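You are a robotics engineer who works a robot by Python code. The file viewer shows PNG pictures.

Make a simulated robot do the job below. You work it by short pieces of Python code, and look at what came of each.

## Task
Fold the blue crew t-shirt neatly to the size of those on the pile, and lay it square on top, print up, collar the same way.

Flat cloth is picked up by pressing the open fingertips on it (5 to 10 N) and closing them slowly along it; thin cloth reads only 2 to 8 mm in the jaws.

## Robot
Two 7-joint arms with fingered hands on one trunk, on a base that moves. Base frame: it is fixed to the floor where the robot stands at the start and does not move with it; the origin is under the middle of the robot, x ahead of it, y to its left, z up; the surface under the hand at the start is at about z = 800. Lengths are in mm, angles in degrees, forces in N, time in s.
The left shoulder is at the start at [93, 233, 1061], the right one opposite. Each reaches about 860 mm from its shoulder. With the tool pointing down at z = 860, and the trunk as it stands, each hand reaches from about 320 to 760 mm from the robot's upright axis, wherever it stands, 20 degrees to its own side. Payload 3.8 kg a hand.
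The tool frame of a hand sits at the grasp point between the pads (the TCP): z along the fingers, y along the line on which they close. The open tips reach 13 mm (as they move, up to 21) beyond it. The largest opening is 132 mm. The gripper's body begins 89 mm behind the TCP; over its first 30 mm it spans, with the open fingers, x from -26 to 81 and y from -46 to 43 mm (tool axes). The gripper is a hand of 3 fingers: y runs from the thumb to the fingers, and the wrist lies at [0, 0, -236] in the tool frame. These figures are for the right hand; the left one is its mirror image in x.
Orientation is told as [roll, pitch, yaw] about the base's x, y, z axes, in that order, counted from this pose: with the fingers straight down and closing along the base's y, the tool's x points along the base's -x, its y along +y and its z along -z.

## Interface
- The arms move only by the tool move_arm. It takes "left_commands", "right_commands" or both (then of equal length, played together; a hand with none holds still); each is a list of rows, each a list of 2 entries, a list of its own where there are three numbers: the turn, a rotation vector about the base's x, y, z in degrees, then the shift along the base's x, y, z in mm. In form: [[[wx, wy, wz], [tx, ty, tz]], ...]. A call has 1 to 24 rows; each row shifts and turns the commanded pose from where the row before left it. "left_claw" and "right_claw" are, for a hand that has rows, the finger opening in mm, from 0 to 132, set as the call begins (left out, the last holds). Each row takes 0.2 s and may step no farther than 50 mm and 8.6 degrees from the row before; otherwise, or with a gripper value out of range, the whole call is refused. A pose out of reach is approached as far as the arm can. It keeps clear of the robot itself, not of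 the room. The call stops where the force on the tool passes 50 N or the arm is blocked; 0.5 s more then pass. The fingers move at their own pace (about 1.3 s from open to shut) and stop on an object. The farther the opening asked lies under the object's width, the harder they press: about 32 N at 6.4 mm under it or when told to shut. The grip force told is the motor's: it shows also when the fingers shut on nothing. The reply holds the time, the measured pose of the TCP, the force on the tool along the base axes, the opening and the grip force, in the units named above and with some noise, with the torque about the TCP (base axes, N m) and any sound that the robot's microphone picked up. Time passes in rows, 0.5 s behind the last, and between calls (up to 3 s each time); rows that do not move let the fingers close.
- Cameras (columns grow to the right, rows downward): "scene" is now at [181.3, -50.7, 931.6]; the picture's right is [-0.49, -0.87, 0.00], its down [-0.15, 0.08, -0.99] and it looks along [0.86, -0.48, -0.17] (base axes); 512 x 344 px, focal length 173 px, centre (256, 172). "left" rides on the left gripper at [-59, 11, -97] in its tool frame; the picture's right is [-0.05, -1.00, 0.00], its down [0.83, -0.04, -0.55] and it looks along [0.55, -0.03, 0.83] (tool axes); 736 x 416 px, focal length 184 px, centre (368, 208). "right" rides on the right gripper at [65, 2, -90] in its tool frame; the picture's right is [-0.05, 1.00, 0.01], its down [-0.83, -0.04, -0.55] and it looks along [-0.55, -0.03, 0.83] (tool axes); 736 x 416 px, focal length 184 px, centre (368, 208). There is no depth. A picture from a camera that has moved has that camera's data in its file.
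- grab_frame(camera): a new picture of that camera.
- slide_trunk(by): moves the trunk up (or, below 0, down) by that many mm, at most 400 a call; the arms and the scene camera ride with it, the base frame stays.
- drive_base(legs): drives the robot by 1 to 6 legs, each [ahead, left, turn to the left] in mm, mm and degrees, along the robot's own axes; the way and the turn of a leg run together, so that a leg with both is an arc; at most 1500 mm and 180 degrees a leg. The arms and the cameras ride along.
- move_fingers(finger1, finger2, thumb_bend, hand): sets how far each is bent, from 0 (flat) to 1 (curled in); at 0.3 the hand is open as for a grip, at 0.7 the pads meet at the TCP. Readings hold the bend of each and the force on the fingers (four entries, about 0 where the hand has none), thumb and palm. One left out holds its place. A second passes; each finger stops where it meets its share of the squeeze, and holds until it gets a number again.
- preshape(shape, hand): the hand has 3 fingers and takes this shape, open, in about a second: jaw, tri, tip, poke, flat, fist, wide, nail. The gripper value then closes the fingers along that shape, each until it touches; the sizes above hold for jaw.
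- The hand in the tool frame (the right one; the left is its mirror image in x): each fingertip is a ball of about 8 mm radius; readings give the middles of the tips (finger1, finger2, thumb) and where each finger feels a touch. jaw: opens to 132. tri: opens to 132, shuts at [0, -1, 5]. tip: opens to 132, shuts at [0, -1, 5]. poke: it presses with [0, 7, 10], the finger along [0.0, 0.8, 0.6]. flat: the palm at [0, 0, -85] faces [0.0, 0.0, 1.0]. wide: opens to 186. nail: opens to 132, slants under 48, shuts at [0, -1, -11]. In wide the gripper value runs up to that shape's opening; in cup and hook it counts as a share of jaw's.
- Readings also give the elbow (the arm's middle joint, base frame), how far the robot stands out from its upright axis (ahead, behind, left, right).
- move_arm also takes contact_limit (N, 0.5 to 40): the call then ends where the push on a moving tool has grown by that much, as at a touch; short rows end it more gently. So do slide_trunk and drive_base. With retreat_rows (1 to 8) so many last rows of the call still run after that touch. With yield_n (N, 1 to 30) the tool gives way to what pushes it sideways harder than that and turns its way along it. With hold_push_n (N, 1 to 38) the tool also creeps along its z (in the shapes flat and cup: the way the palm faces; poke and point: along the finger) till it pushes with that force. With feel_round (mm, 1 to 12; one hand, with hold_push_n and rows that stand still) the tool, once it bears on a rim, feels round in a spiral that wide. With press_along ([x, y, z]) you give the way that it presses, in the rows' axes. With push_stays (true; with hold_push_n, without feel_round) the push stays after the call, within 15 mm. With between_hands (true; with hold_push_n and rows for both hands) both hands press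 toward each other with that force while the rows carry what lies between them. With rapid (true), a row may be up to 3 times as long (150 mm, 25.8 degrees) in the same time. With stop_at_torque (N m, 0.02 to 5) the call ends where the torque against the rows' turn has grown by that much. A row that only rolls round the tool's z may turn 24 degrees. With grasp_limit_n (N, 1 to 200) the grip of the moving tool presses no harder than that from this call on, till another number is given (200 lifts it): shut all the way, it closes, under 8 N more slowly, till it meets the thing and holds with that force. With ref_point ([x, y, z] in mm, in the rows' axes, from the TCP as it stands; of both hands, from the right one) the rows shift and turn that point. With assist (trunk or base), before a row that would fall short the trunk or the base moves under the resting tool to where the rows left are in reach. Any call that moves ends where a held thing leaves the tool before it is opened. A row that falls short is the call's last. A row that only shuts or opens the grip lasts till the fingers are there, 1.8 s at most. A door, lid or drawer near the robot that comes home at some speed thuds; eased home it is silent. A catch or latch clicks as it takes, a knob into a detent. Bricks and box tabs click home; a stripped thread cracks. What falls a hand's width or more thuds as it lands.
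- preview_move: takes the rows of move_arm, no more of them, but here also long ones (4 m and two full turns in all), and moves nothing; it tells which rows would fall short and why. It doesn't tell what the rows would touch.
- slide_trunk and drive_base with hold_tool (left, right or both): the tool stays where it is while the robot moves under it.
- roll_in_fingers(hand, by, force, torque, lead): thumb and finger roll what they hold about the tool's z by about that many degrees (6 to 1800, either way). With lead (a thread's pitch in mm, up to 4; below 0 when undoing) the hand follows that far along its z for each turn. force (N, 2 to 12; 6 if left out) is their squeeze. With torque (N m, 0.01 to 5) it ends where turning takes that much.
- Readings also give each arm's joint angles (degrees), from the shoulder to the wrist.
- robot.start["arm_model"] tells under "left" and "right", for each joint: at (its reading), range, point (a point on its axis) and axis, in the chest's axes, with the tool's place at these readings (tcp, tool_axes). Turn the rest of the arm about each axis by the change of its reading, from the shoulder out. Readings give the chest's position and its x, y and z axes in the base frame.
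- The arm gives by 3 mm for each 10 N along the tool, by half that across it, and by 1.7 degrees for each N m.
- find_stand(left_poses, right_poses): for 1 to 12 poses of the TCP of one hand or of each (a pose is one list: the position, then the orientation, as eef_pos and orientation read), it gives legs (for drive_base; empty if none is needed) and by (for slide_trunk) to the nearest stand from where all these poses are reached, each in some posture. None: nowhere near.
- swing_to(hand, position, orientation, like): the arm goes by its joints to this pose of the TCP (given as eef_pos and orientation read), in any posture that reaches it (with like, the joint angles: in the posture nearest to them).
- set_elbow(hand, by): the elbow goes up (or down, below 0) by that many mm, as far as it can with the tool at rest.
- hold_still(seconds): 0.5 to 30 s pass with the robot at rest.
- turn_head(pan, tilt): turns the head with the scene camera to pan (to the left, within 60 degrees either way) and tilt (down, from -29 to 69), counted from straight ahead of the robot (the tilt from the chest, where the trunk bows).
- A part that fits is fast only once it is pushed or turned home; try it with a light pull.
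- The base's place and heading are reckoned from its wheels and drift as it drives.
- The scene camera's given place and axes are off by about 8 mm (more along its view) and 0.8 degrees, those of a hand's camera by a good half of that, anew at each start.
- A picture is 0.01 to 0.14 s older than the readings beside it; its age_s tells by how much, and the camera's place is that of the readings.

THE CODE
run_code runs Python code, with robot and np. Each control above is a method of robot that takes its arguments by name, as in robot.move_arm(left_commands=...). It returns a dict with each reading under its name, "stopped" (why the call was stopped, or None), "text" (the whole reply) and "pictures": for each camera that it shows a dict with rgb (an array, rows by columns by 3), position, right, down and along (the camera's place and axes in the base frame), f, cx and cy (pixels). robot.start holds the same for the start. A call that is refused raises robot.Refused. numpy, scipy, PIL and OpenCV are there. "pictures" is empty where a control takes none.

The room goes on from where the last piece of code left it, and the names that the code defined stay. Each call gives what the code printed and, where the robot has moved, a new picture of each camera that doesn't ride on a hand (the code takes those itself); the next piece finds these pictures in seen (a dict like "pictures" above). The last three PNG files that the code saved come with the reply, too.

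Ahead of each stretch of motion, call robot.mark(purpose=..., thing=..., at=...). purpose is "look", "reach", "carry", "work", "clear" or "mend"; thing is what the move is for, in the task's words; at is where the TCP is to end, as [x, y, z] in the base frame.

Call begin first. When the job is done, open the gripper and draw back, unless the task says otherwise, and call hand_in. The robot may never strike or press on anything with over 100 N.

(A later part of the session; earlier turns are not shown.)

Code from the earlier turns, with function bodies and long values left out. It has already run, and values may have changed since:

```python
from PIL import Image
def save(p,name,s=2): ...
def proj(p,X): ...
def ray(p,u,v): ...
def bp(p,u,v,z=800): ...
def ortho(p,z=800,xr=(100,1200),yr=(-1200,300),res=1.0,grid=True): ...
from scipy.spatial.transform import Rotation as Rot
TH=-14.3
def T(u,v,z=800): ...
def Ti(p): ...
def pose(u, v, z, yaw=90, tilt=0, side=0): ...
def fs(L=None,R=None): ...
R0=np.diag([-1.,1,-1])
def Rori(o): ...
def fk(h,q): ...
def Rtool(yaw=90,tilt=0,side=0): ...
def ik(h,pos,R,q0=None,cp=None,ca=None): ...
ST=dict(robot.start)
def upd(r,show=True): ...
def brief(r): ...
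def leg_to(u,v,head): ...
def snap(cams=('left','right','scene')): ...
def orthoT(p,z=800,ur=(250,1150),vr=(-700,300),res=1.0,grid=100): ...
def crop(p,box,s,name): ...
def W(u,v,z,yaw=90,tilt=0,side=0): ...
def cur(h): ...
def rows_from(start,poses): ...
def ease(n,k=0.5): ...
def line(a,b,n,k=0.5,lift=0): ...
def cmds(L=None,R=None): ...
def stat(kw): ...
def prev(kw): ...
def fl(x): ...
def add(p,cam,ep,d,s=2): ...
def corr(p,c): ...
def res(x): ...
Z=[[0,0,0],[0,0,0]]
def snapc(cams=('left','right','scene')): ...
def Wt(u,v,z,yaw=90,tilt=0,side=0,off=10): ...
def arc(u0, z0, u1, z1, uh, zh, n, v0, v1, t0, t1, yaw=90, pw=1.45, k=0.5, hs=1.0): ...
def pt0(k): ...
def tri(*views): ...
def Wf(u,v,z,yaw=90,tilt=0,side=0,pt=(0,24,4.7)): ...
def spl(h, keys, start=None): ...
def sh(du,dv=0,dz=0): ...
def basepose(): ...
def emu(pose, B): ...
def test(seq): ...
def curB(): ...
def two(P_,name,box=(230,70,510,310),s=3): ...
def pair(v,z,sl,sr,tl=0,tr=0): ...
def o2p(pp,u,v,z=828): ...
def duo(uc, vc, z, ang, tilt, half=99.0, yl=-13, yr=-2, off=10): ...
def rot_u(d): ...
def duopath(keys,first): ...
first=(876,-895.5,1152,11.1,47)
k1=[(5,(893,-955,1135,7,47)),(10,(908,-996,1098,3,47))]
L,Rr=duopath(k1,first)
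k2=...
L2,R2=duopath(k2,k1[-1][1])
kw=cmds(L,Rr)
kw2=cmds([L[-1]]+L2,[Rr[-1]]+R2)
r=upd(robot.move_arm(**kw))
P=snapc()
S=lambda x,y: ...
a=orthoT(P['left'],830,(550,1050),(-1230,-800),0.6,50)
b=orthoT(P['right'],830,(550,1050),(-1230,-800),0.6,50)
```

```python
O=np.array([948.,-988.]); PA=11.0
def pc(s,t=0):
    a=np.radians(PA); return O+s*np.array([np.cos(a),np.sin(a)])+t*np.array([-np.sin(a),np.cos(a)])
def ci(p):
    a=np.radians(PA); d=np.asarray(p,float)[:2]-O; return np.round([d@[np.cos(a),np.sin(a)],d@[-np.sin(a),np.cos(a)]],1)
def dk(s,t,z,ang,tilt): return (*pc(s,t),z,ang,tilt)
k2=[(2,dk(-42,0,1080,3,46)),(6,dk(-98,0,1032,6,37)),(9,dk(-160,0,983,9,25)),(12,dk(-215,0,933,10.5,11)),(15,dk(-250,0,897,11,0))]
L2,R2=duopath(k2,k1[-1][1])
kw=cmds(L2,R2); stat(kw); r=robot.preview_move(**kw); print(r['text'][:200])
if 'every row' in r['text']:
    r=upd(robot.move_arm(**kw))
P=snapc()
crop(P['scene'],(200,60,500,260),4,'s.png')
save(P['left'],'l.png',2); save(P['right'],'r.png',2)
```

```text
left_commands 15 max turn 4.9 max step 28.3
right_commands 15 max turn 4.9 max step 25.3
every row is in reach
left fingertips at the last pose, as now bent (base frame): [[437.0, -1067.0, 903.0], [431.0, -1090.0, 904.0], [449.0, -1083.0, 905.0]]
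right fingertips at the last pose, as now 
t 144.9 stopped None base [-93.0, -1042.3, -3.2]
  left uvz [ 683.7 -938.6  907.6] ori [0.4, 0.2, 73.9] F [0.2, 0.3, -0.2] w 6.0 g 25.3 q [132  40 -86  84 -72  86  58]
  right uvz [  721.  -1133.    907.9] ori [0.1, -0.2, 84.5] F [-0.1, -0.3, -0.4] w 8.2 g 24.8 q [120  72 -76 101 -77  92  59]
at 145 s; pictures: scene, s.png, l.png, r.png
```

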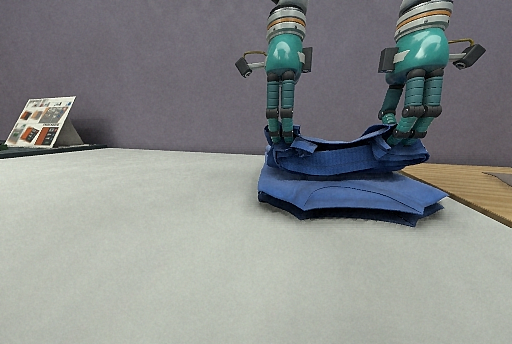

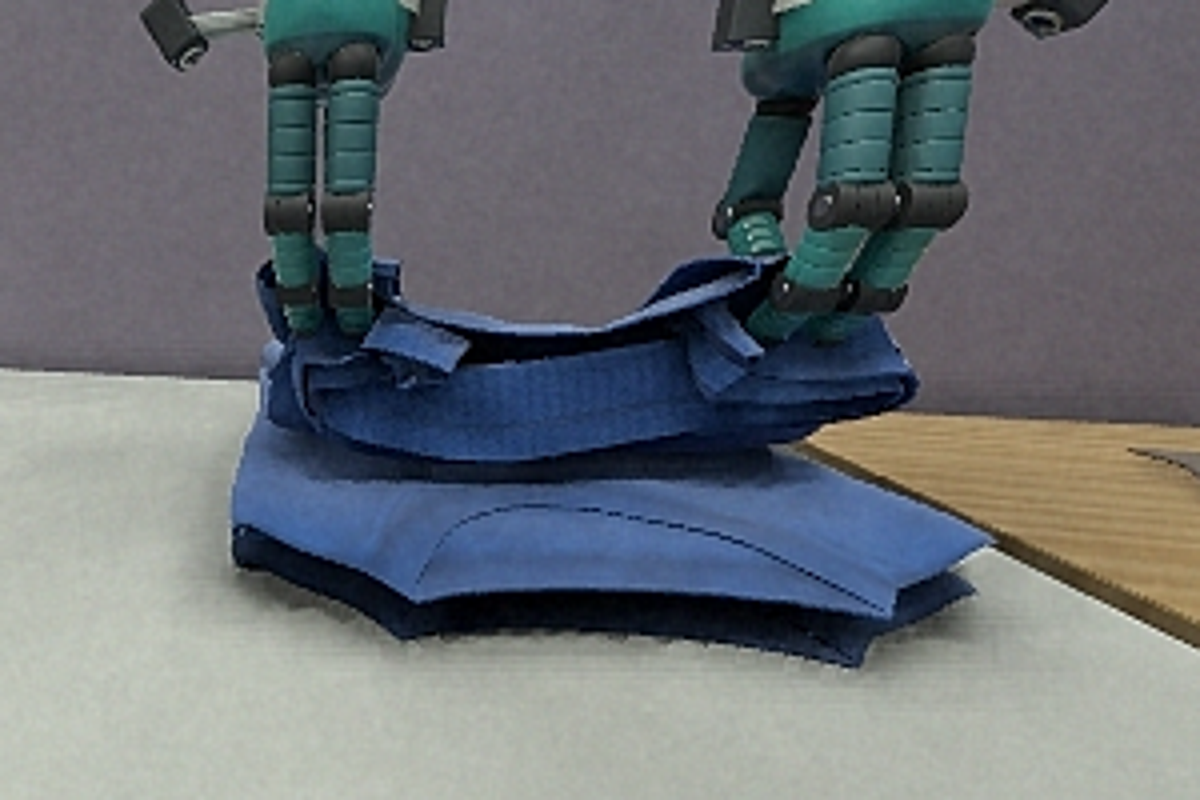

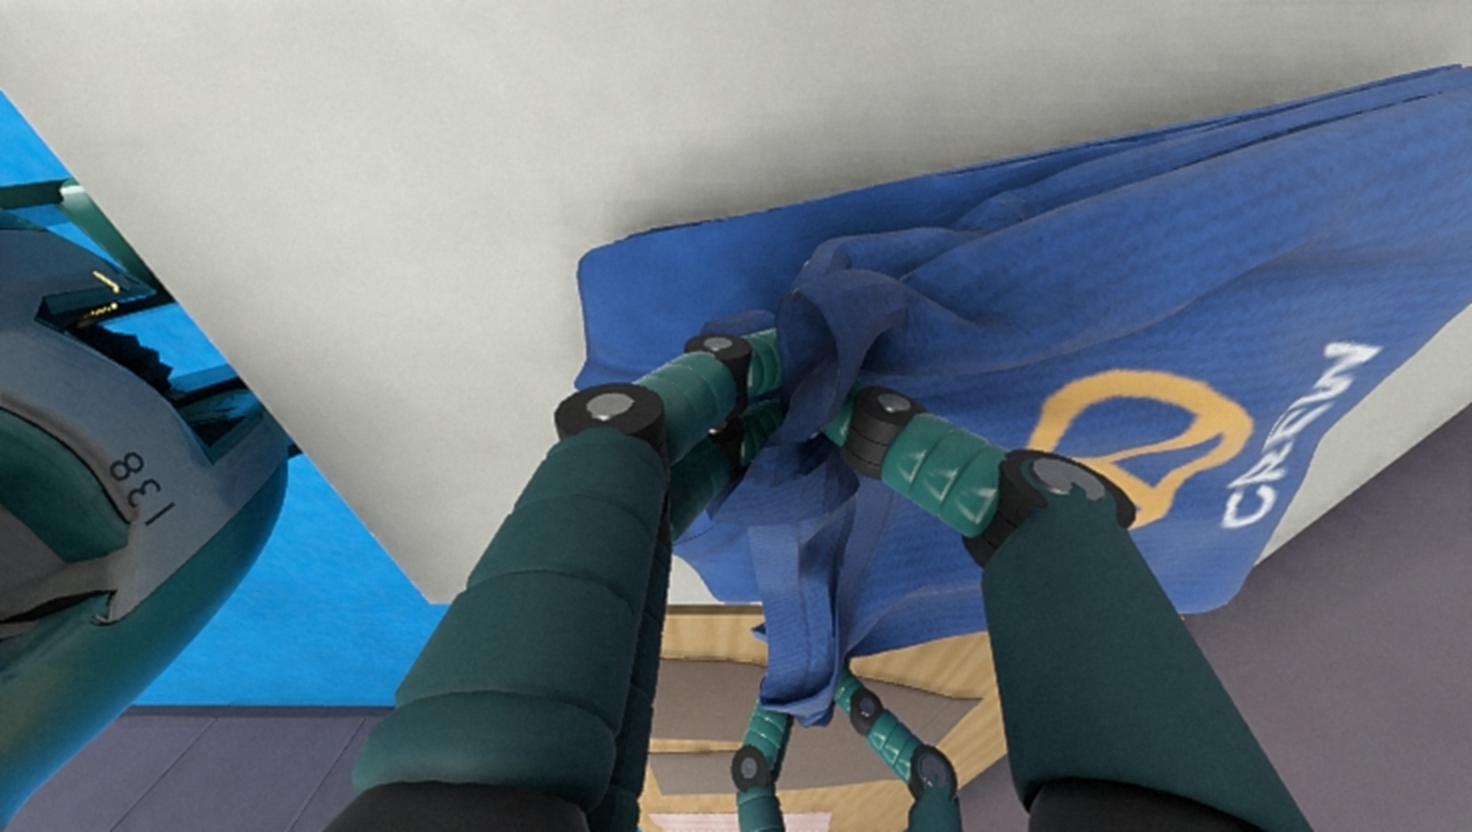

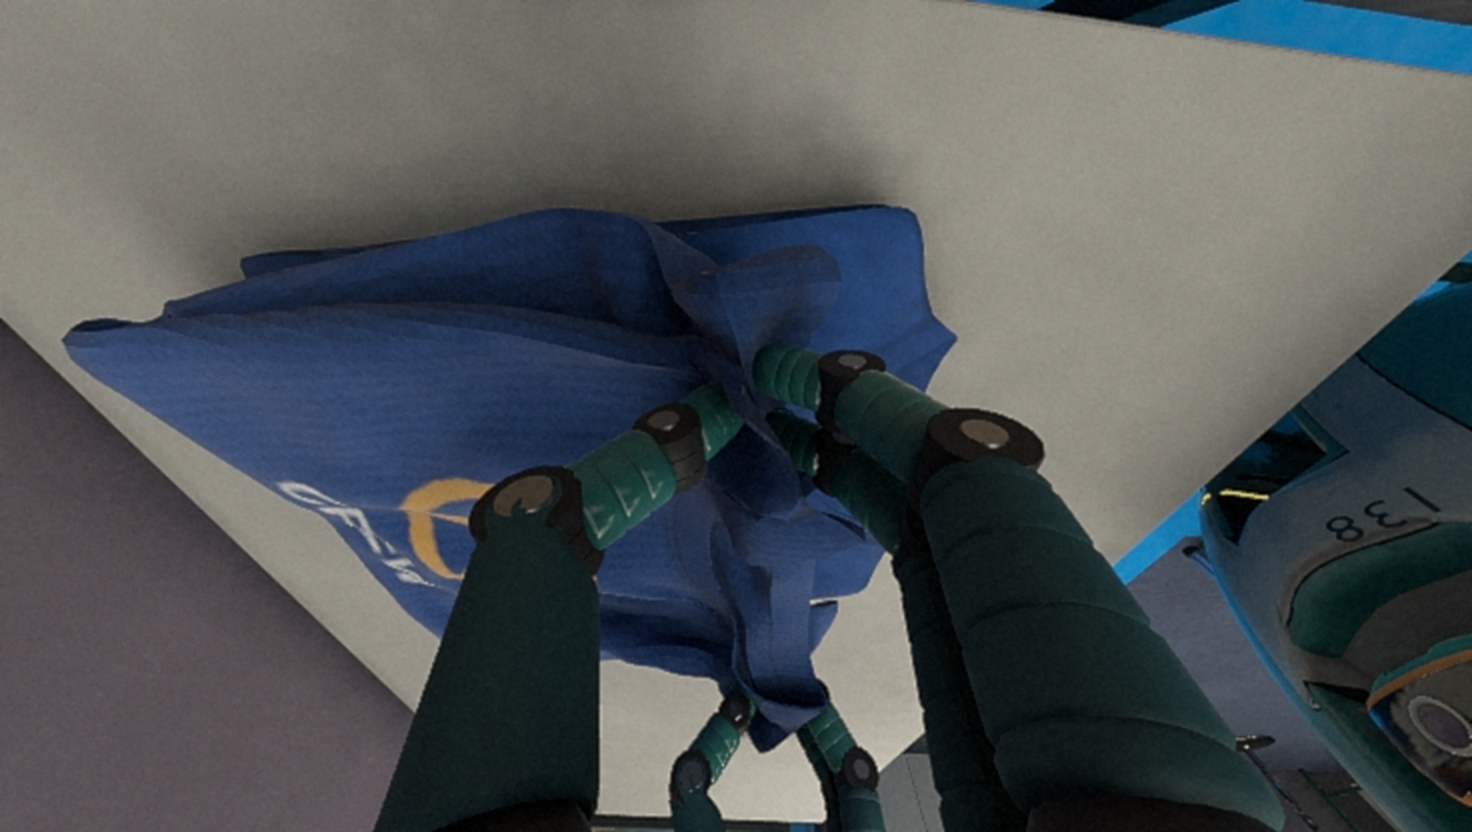

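```python
def orthoP(p,z=835,sr=(-420,80),tr=(-220,220),res=0.6,grid=50):
    q=dict(p); Rm=Rot.from_euler('z',-(TH+PA),degrees=True).as_matrix(); o=T(O[0],O[1],0)
    q['position']=Rm@(p['position']-o)
    for k in('right','down','along'): q[k]=Rm@p[k]
    return ortho(q,z,sr,tr,res,grid)
def triP(*v):
    X,e=tri(*v); return (*ci(X),X[2]),e
Image.fromarray(np.hstack([orthoP(P['left'],832),orthoP(P['right'],832)])).save('o.png')
Image.fromarray(np.hstack([orthoP(P['left'],860),orthoP(P['right'],860)])).save('o2.png')
print([ (ci(Ti(P[c]['position'])),P[c]['position'][2]) for c in P])
print('far right corner',triP((P['right'],65/2,343/2),(P['left'],1215/2,608/2)))
print('C',triP((P['right'],285/2,488/2),(P['left'],1232/2,522/2)))
Pc=P
```

```text
[(array([-251.1,  154.4]), np.float64(1000.8198910898626)), (array([-249.1, -158. ]), np.float64(1000.986396563011)), (array([-571.5,  114.7]), np.float64(928.4634448397514))]
far right corner ((np.float64(4.7), np.float64(-125.8), np.float64(874.9)), array([0.8, 0.8]))
C ((np.float64(-17.1), np.float64(-47.2), np.float64(870.9)), array([1.9, 1.9]))
at 145 s; pictures: o.png, o2.png
```

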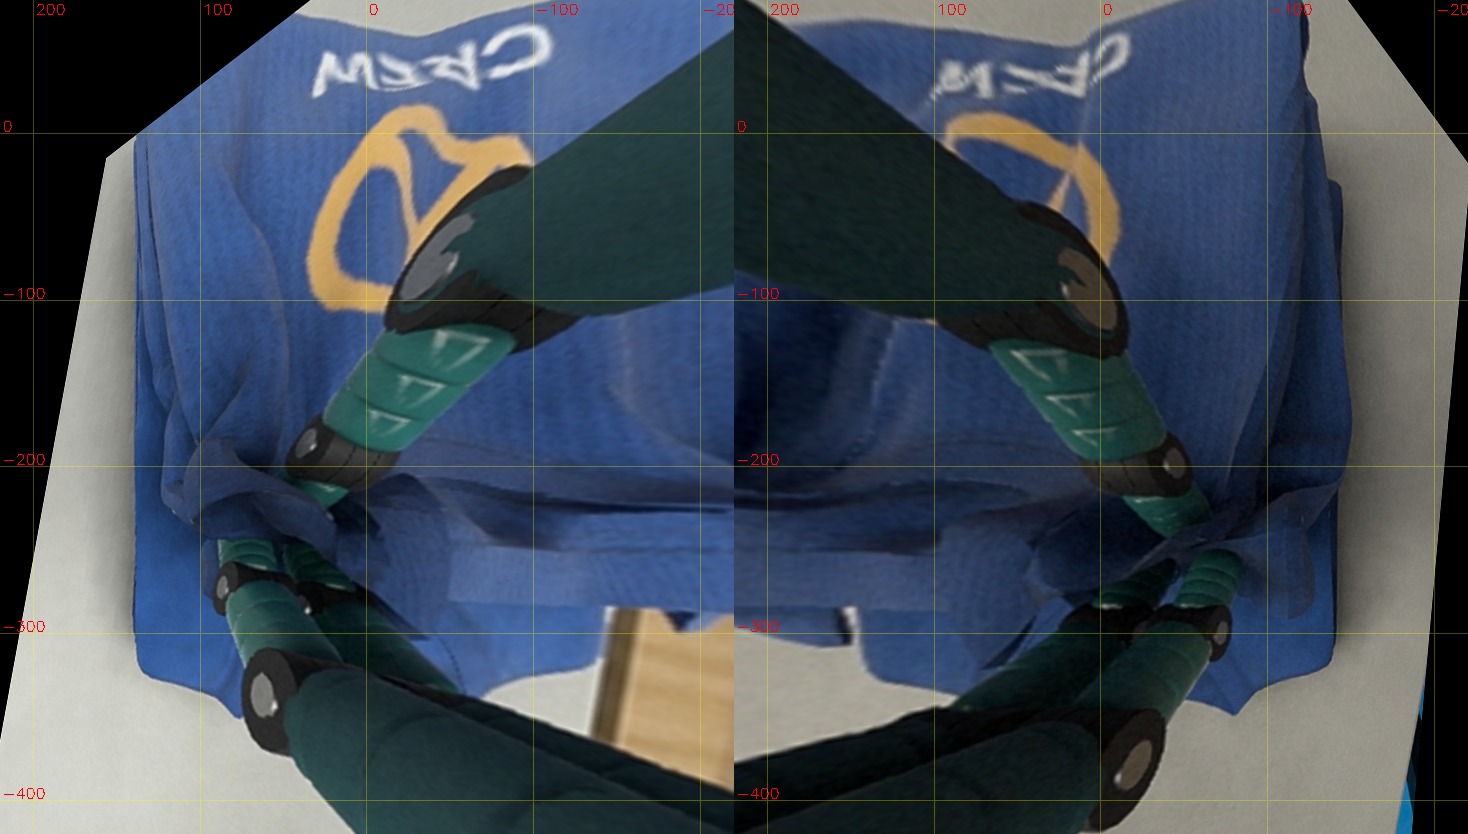

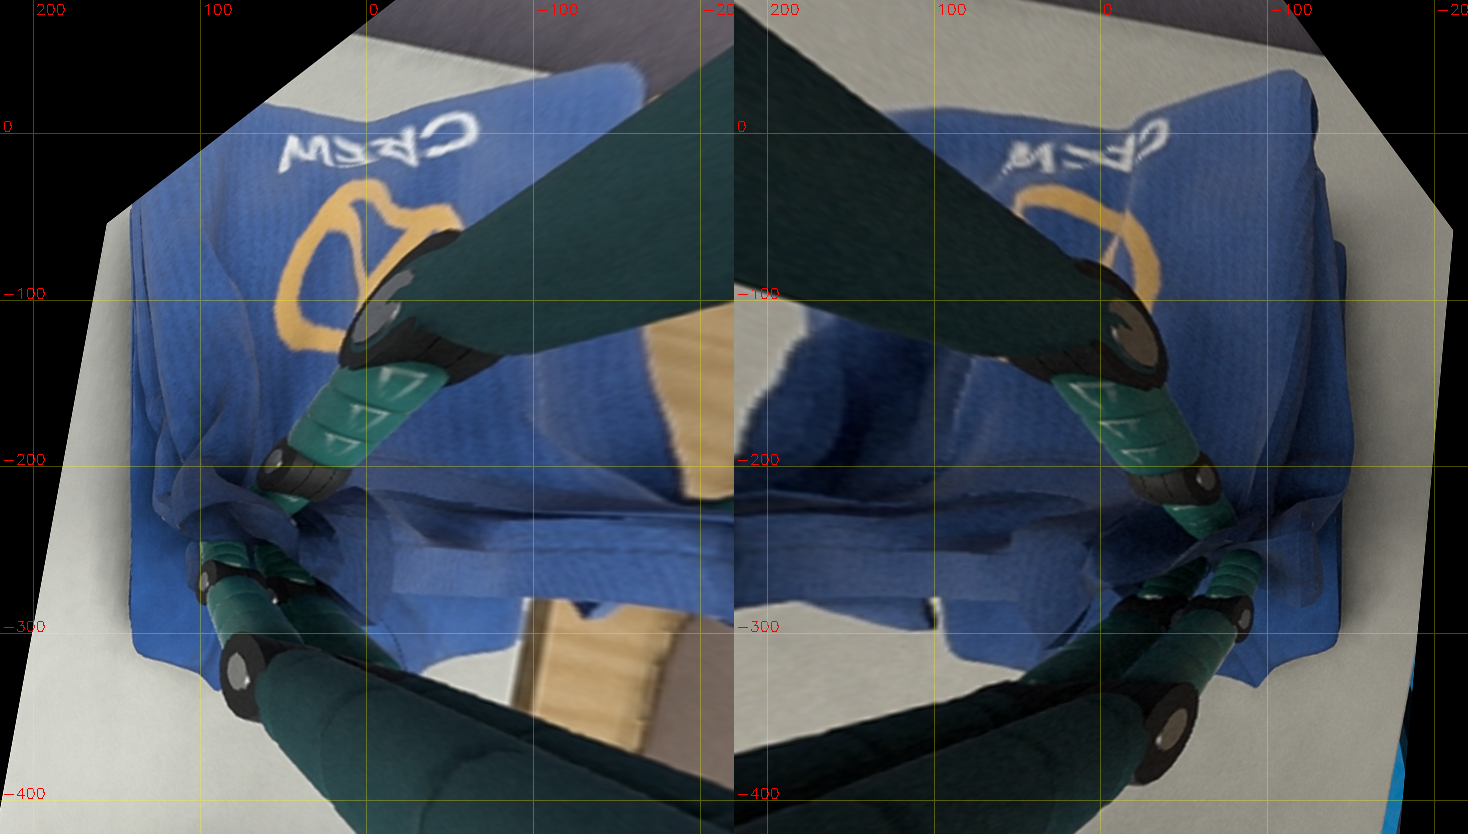

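```python
k3=[(3,dk(-276,0,893,11,-3)),(7,dk(-270,0,858,11,0))]
L3,R3=duopath(k3,k2[-1][1])
kw=cmds(L3,R3); stat(kw)
robot.mark(purpose="carry",thing="blue crew t-shirt",at=fl(L3[-1][0]))
r=upd(robot.move_arm(**kw))
P=snapc()
crop(P['scene'],(220,90,480,250),5,'s.png')
save(P['left'],'l.png',2); save(P['right'],'r.png',2)
print(ST['left_fingertips'],ST['right_fingertips'])
```

```text
left_commands 7 max turn 1.5 max step 12.8
right_commands 7 max turn 1.5 max step 12.8
t 146.9 stopped None base [-93.0, -1042.3, -3.2]
  left uvz [ 663.9 -941.5  868.4] ori [-0.2, 0.3, 73.7] F [0.1, 0.1, 2.1] w 6.0 g 24.9 q [129  42 -87  92 -76  82  63]
  right uvz [  701.6 -1136.    868.3] ori [0.2, 0.1, 84.8] F [-0.6, -0.1, 1.6] w 8.2 g 25.1 q [115  73 -77 108 -80  88  62]
[[-12.5, -3.7, 3.8], [12.3, -2.9, 4.2], [0.0, -17.7, 2.4]] [[12.1, 7.5, 6.1], [-12.3, 7.7, 4.8], [0.0, -11.4, 2.0]]
at 147 s; pictures: scene, s.png, l.png, r.png
```

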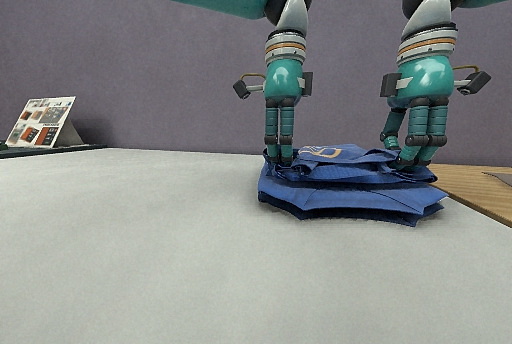

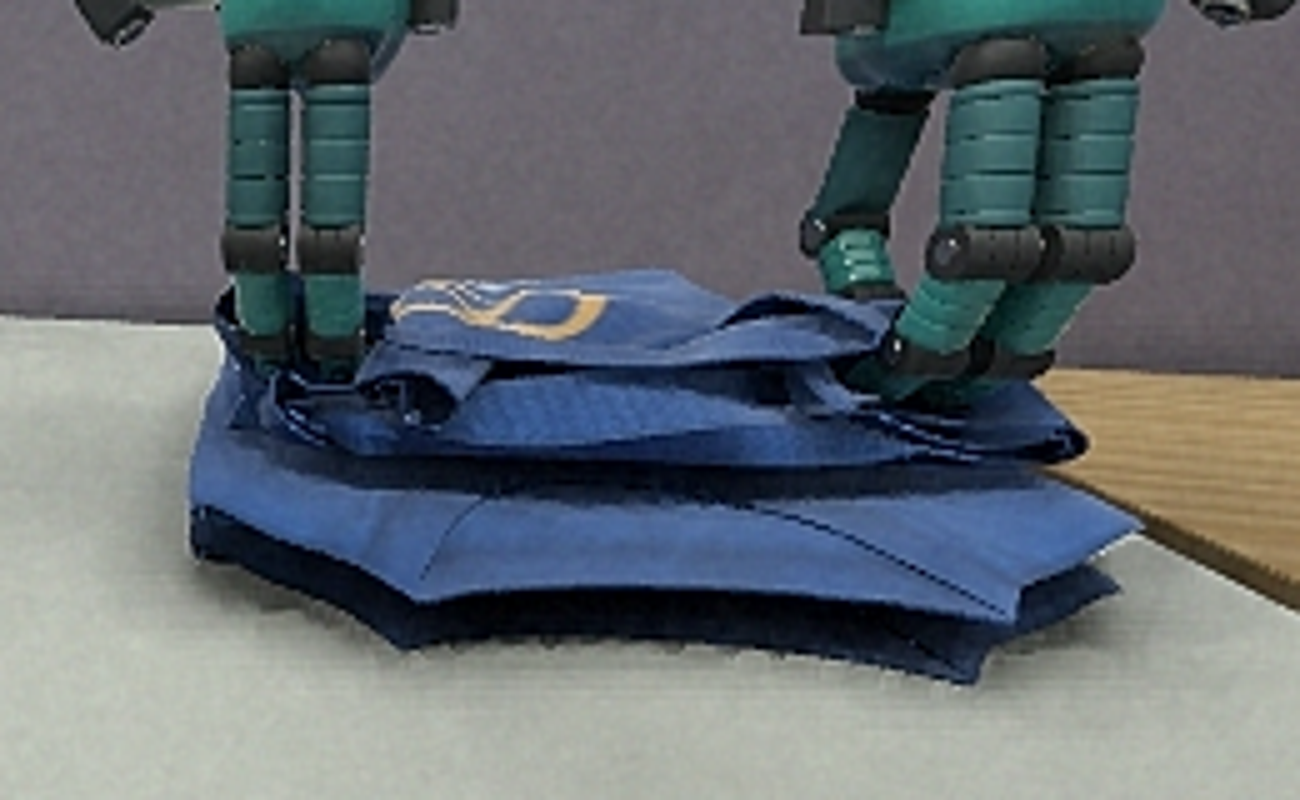

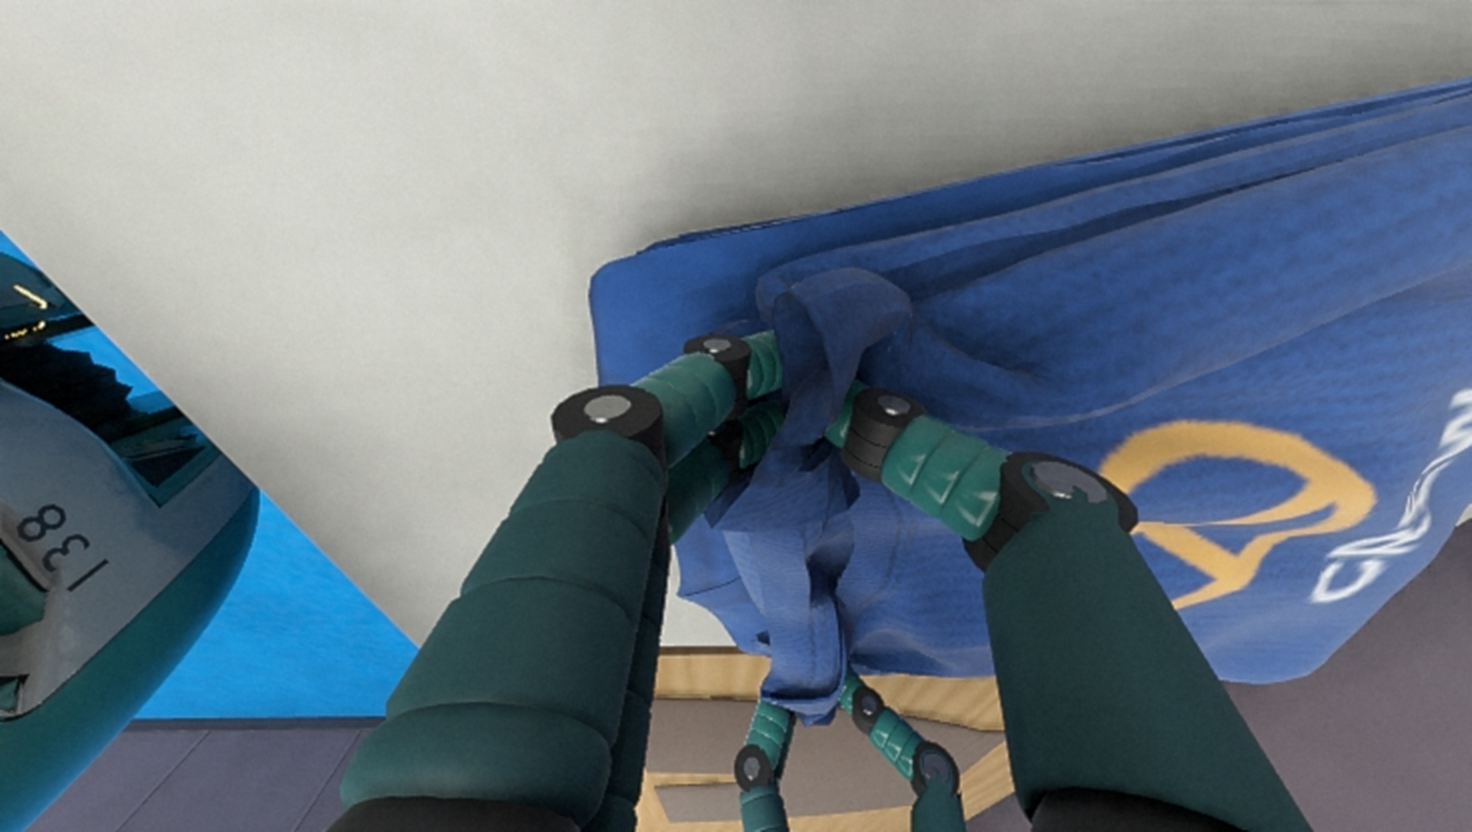

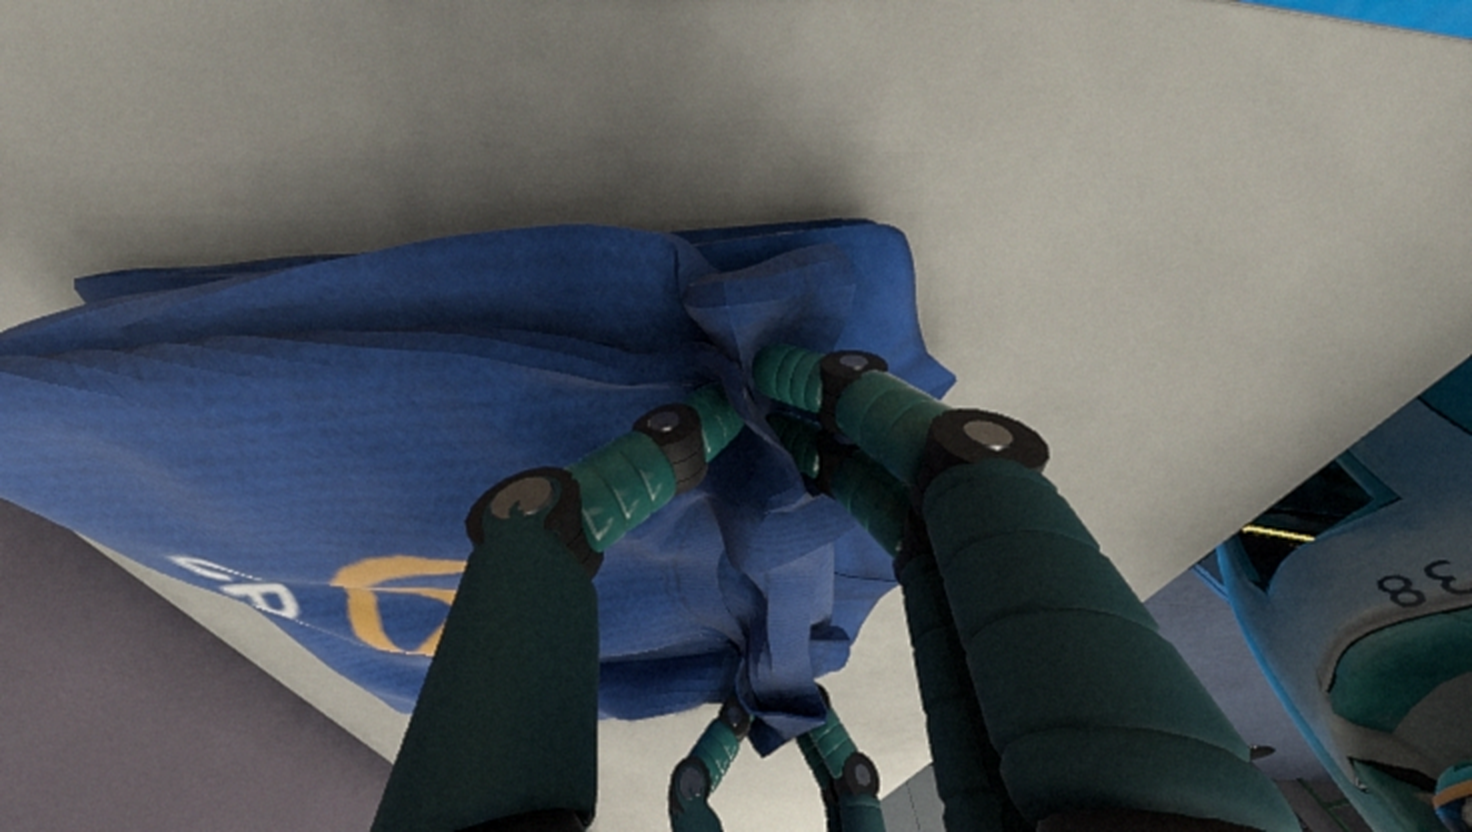

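```python
Image.fromarray(np.hstack([orthoP(P['left'],832),orthoP(P['right'],832)])).save('o.png')
Image.fromarray(np.hstack([orthoP(P['left'],865),orthoP(P['right'],865)])).save('o2.png')
print('far right corner',triP(S2:=(P['scene'],220+668/5,90+272/5),(P['left'],1300/2,676/2)))
print('C',triP((P['right'],178/2,560/2),(P['left'],1320/2,598/2)))
Pd=P
```

```text
far right corner ((np.float64(-2.5), np.float64(-135.6), np.float64(875.6)), array([1.5, 1.5]))
C ((np.float64(-42.3), np.float64(-49.3), np.float64(873.4)), array([1., 1.]))
at 147 s; pictures: o.png, o2.png
```

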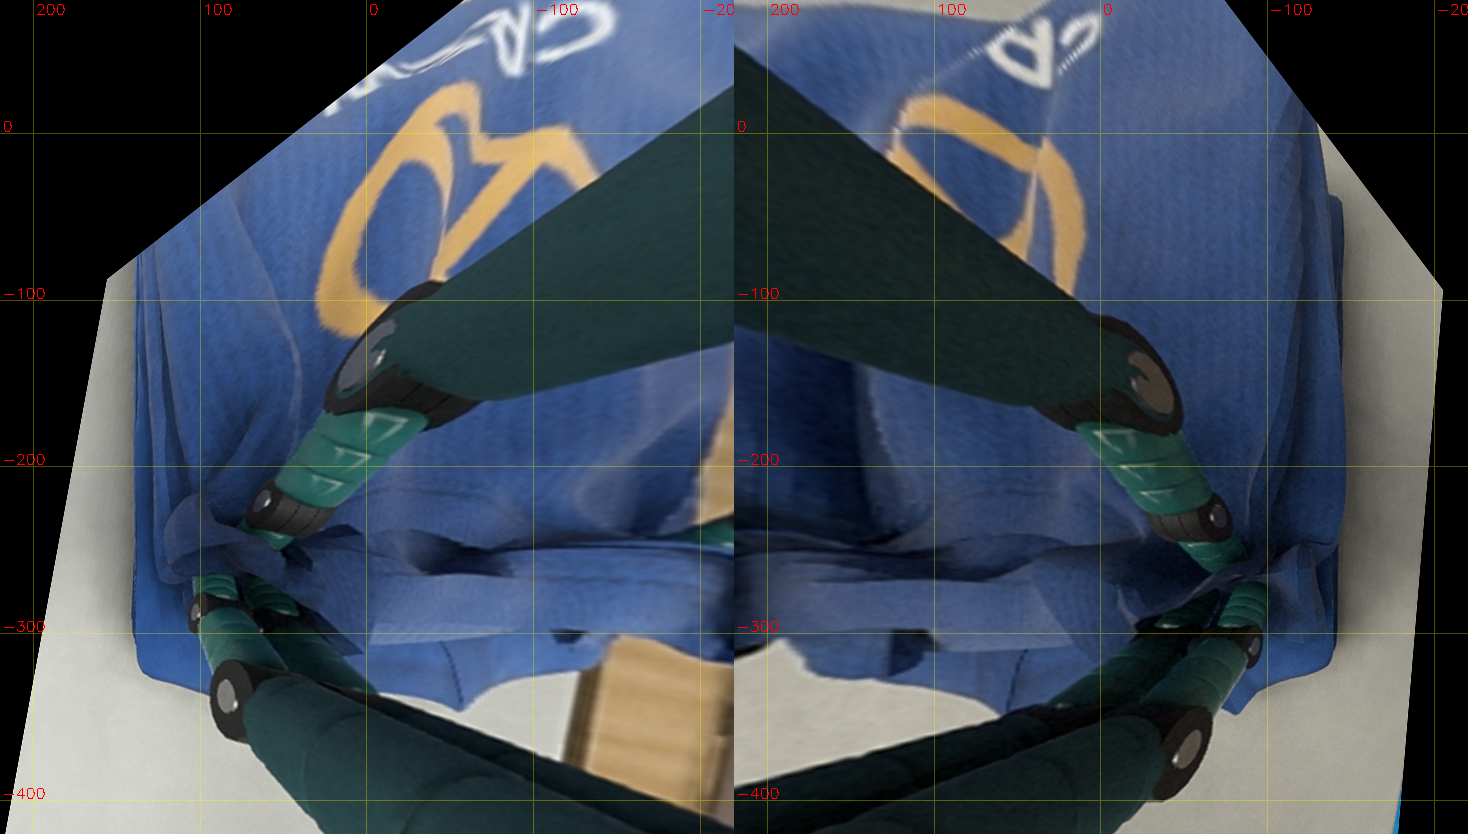

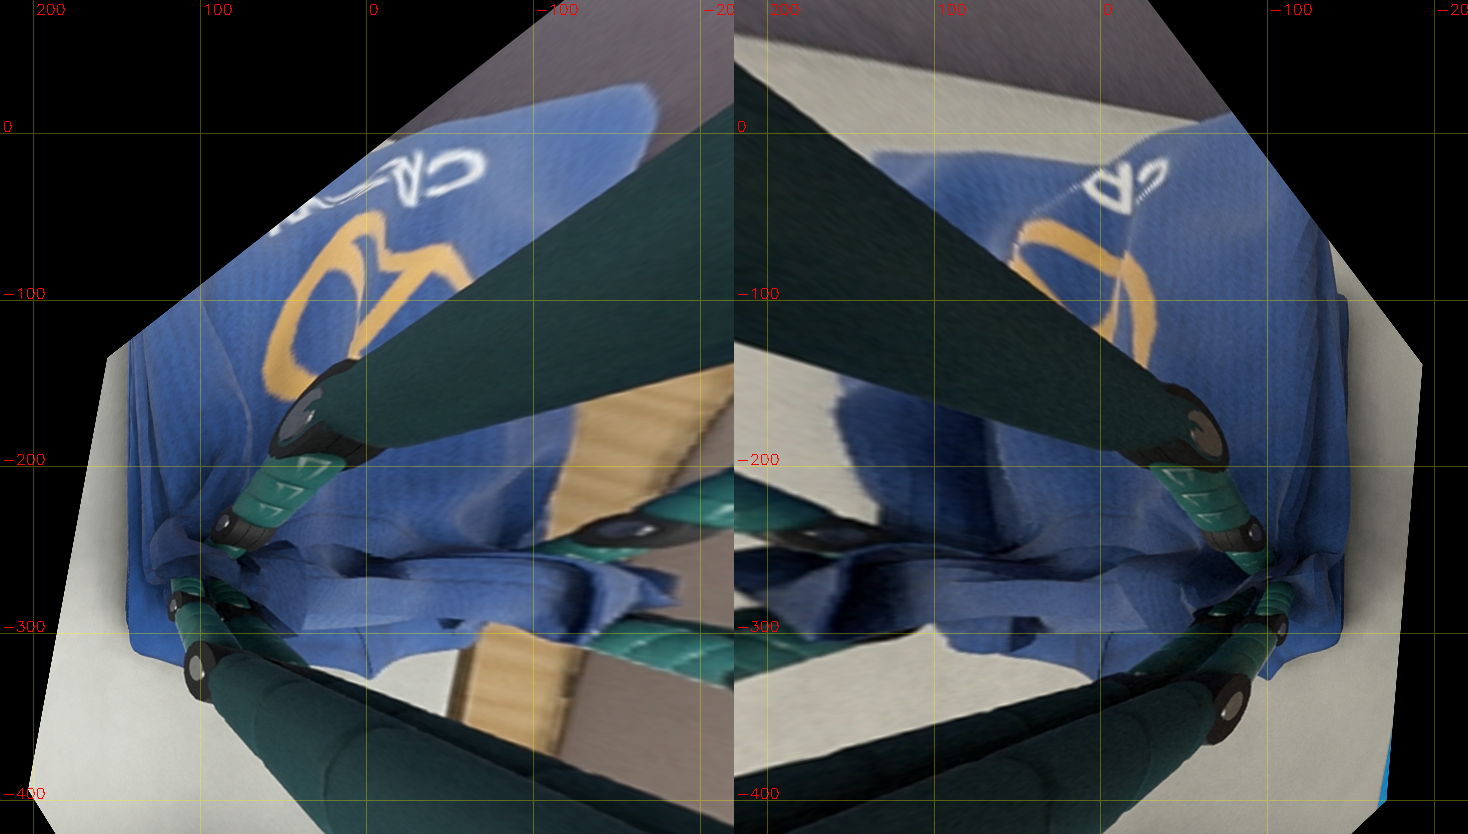

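```python
def shp(ds,dt=0,dz=0):
    a=np.radians(PA); return sh(ds*np.cos(a)-dt*np.sin(a),ds*np.sin(a)+dt*np.cos(a),dz)
robot.mark(purpose="work",thing="blue crew t-shirt",at=fl(cur('left')[0]+np.array(shp(-23)[1])))
rowsL=[shp(-10,1),shp(-9,1),shp(-4,1),Z]
rowsR=[shp(-10,0),shp(-9,0),shp(-4,0),Z]
r=upd(robot.move_arm(left_commands=rowsL,right_commands=rowsR,left_claw=46,right_claw=46,hold_push_n=3.5))
P=snapc()
crop(P['scene'],(220,90,480,250),5,'s.png')
save(P['left'],'l.png',2); save(P['right'],'r.png',2)
print(ST['left_fingertips'],ST['right_fingertips'],ST['left_finger forces'],ST['right_finger forces'])
```

```text
t 148.3 stopped None base [-93.0, -1042.3, -3.2]
  left uvz [ 641.3 -943.2  867.9] ori [-0.2, 0.3, 73.7] F [0.2, 0.0, 0.2] w 50.9 g 0.1 q [130  43 -87  97 -76  81  67]
  right uvz [  679.3 -1141.3   867.9] ori [0.3, 0.1, 84.8] F [0.1, -0.3, -0.2] w 45.5 g 0.2 q [115  76 -76 113 -80  88  65]
[[-13.1, 30.7, 4.6], [11.7, 31.5, 4.8], [-0.8, -36.8, 4.1]] [[12.4, 30.8, 5.7], [-12.1, 31.0, 4.8], [0.0, -32.3, 4.5]] [0.0, 0.1, 0.0, 0.1, 0.0, 0.1] [0.0, 0.1, 0.0, 0.1, 0.0, 0.1]
at 148 s; pictures: scene, s.png, l.png, r.png
```

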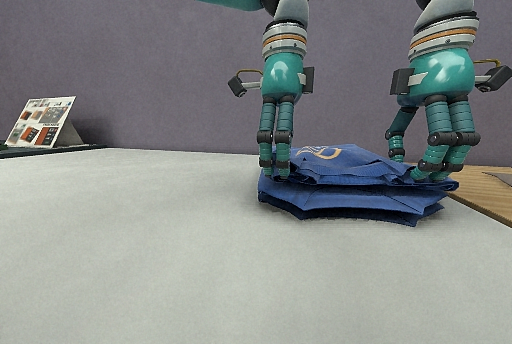

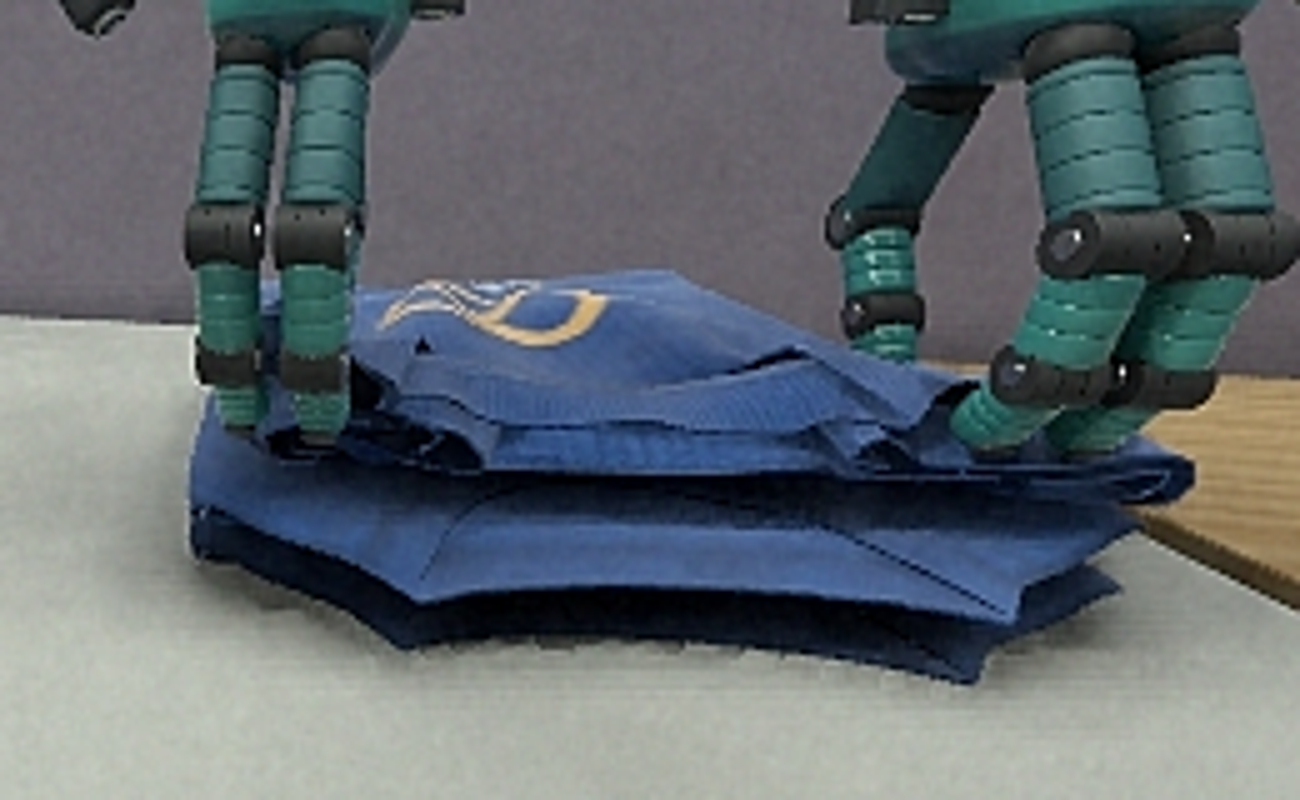

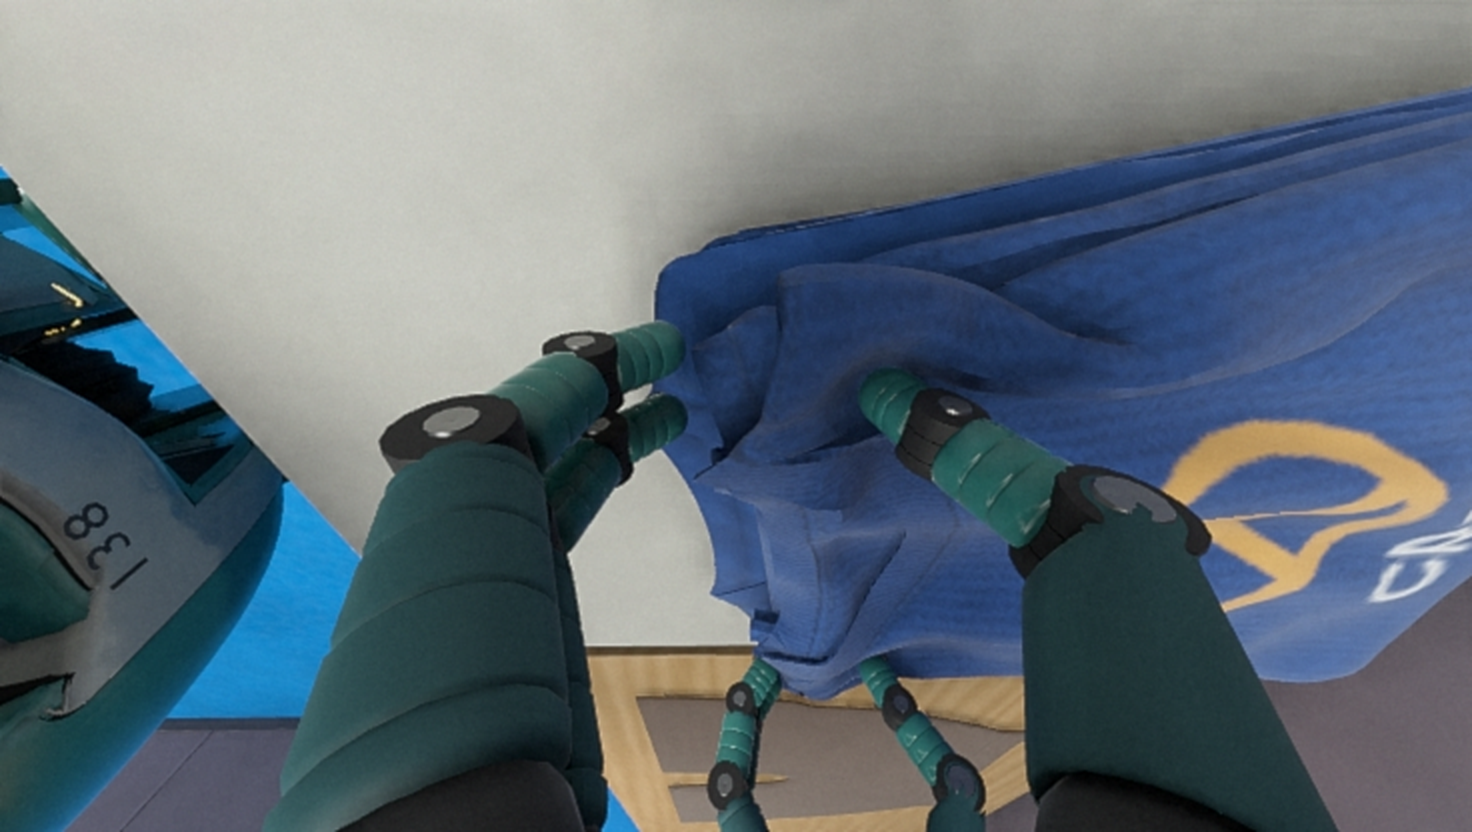

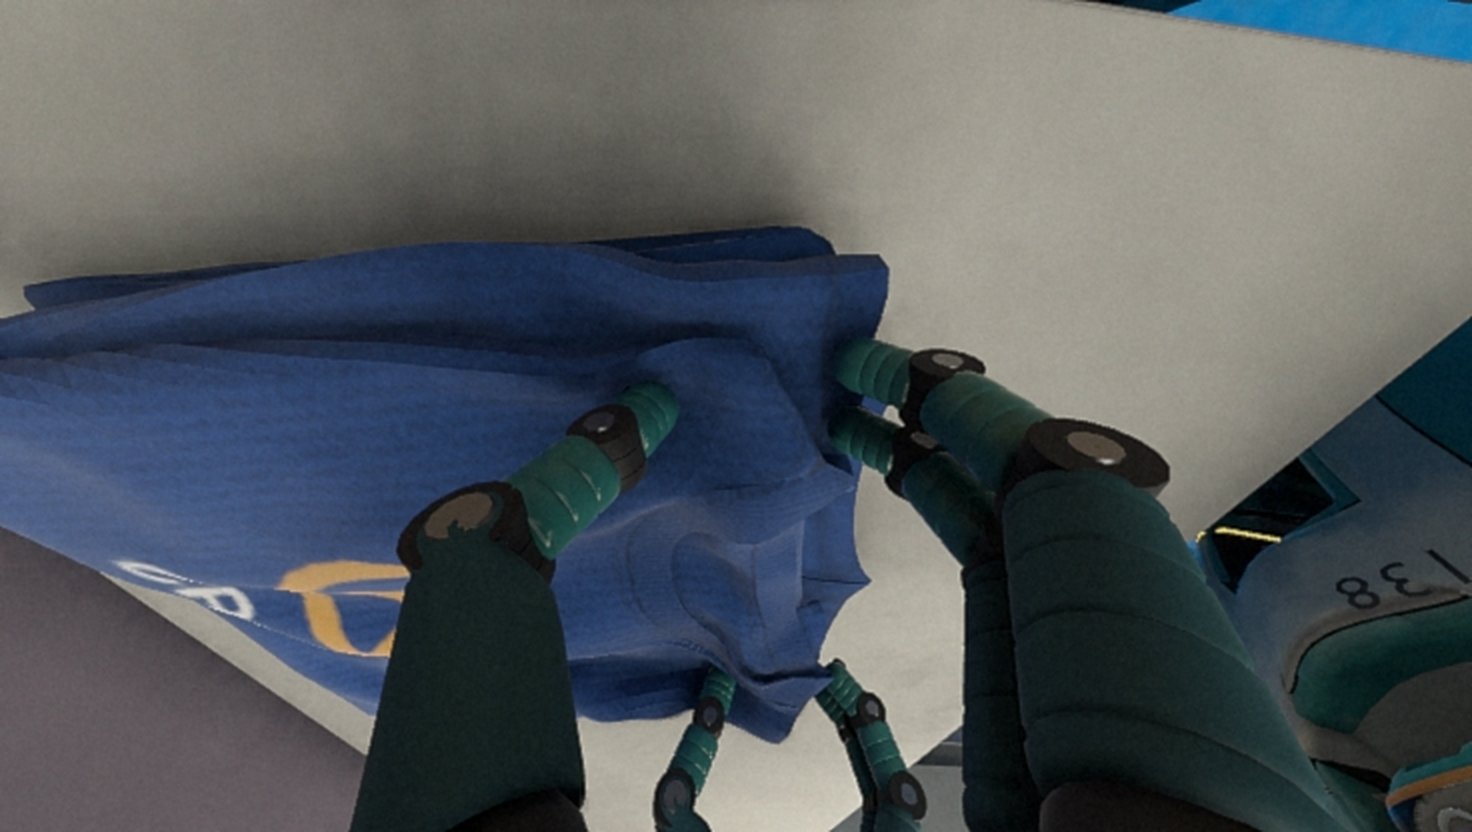

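```python
Pe=P
Image.fromarray(np.hstack([orthoP(P['left'],850,(-400,-100),(-180,180),0.45),orthoP(P['right'],850,(-400,-100),(-180,180),0.45)])).save('o.png')
crop(P['left'],(300,100,560,300),5,'l.png')
crop(P['right'],(320,300,460,400),8,'r.png')
def tips(h):
    p,R=cur(h); M=R.as_matrix()@R0
    return [(*ci(Ti(p+M@np.array(t))),round((p+M@np.array(t))[2],1)) for t in ST[h+'_fingertips']]
print(np.round(tips('left'),0),np.round(tips('right'),0))
```

```text
[[-319.  122.  863.]
 [-326.   98.  863.]
 [-256.   95.  864.]] [[-324. -111.  862.]
 [-324.  -86.  863.]
 [-261. -100.  863.]]
at 148 s; pictures: o.png, l.png, r.png
```

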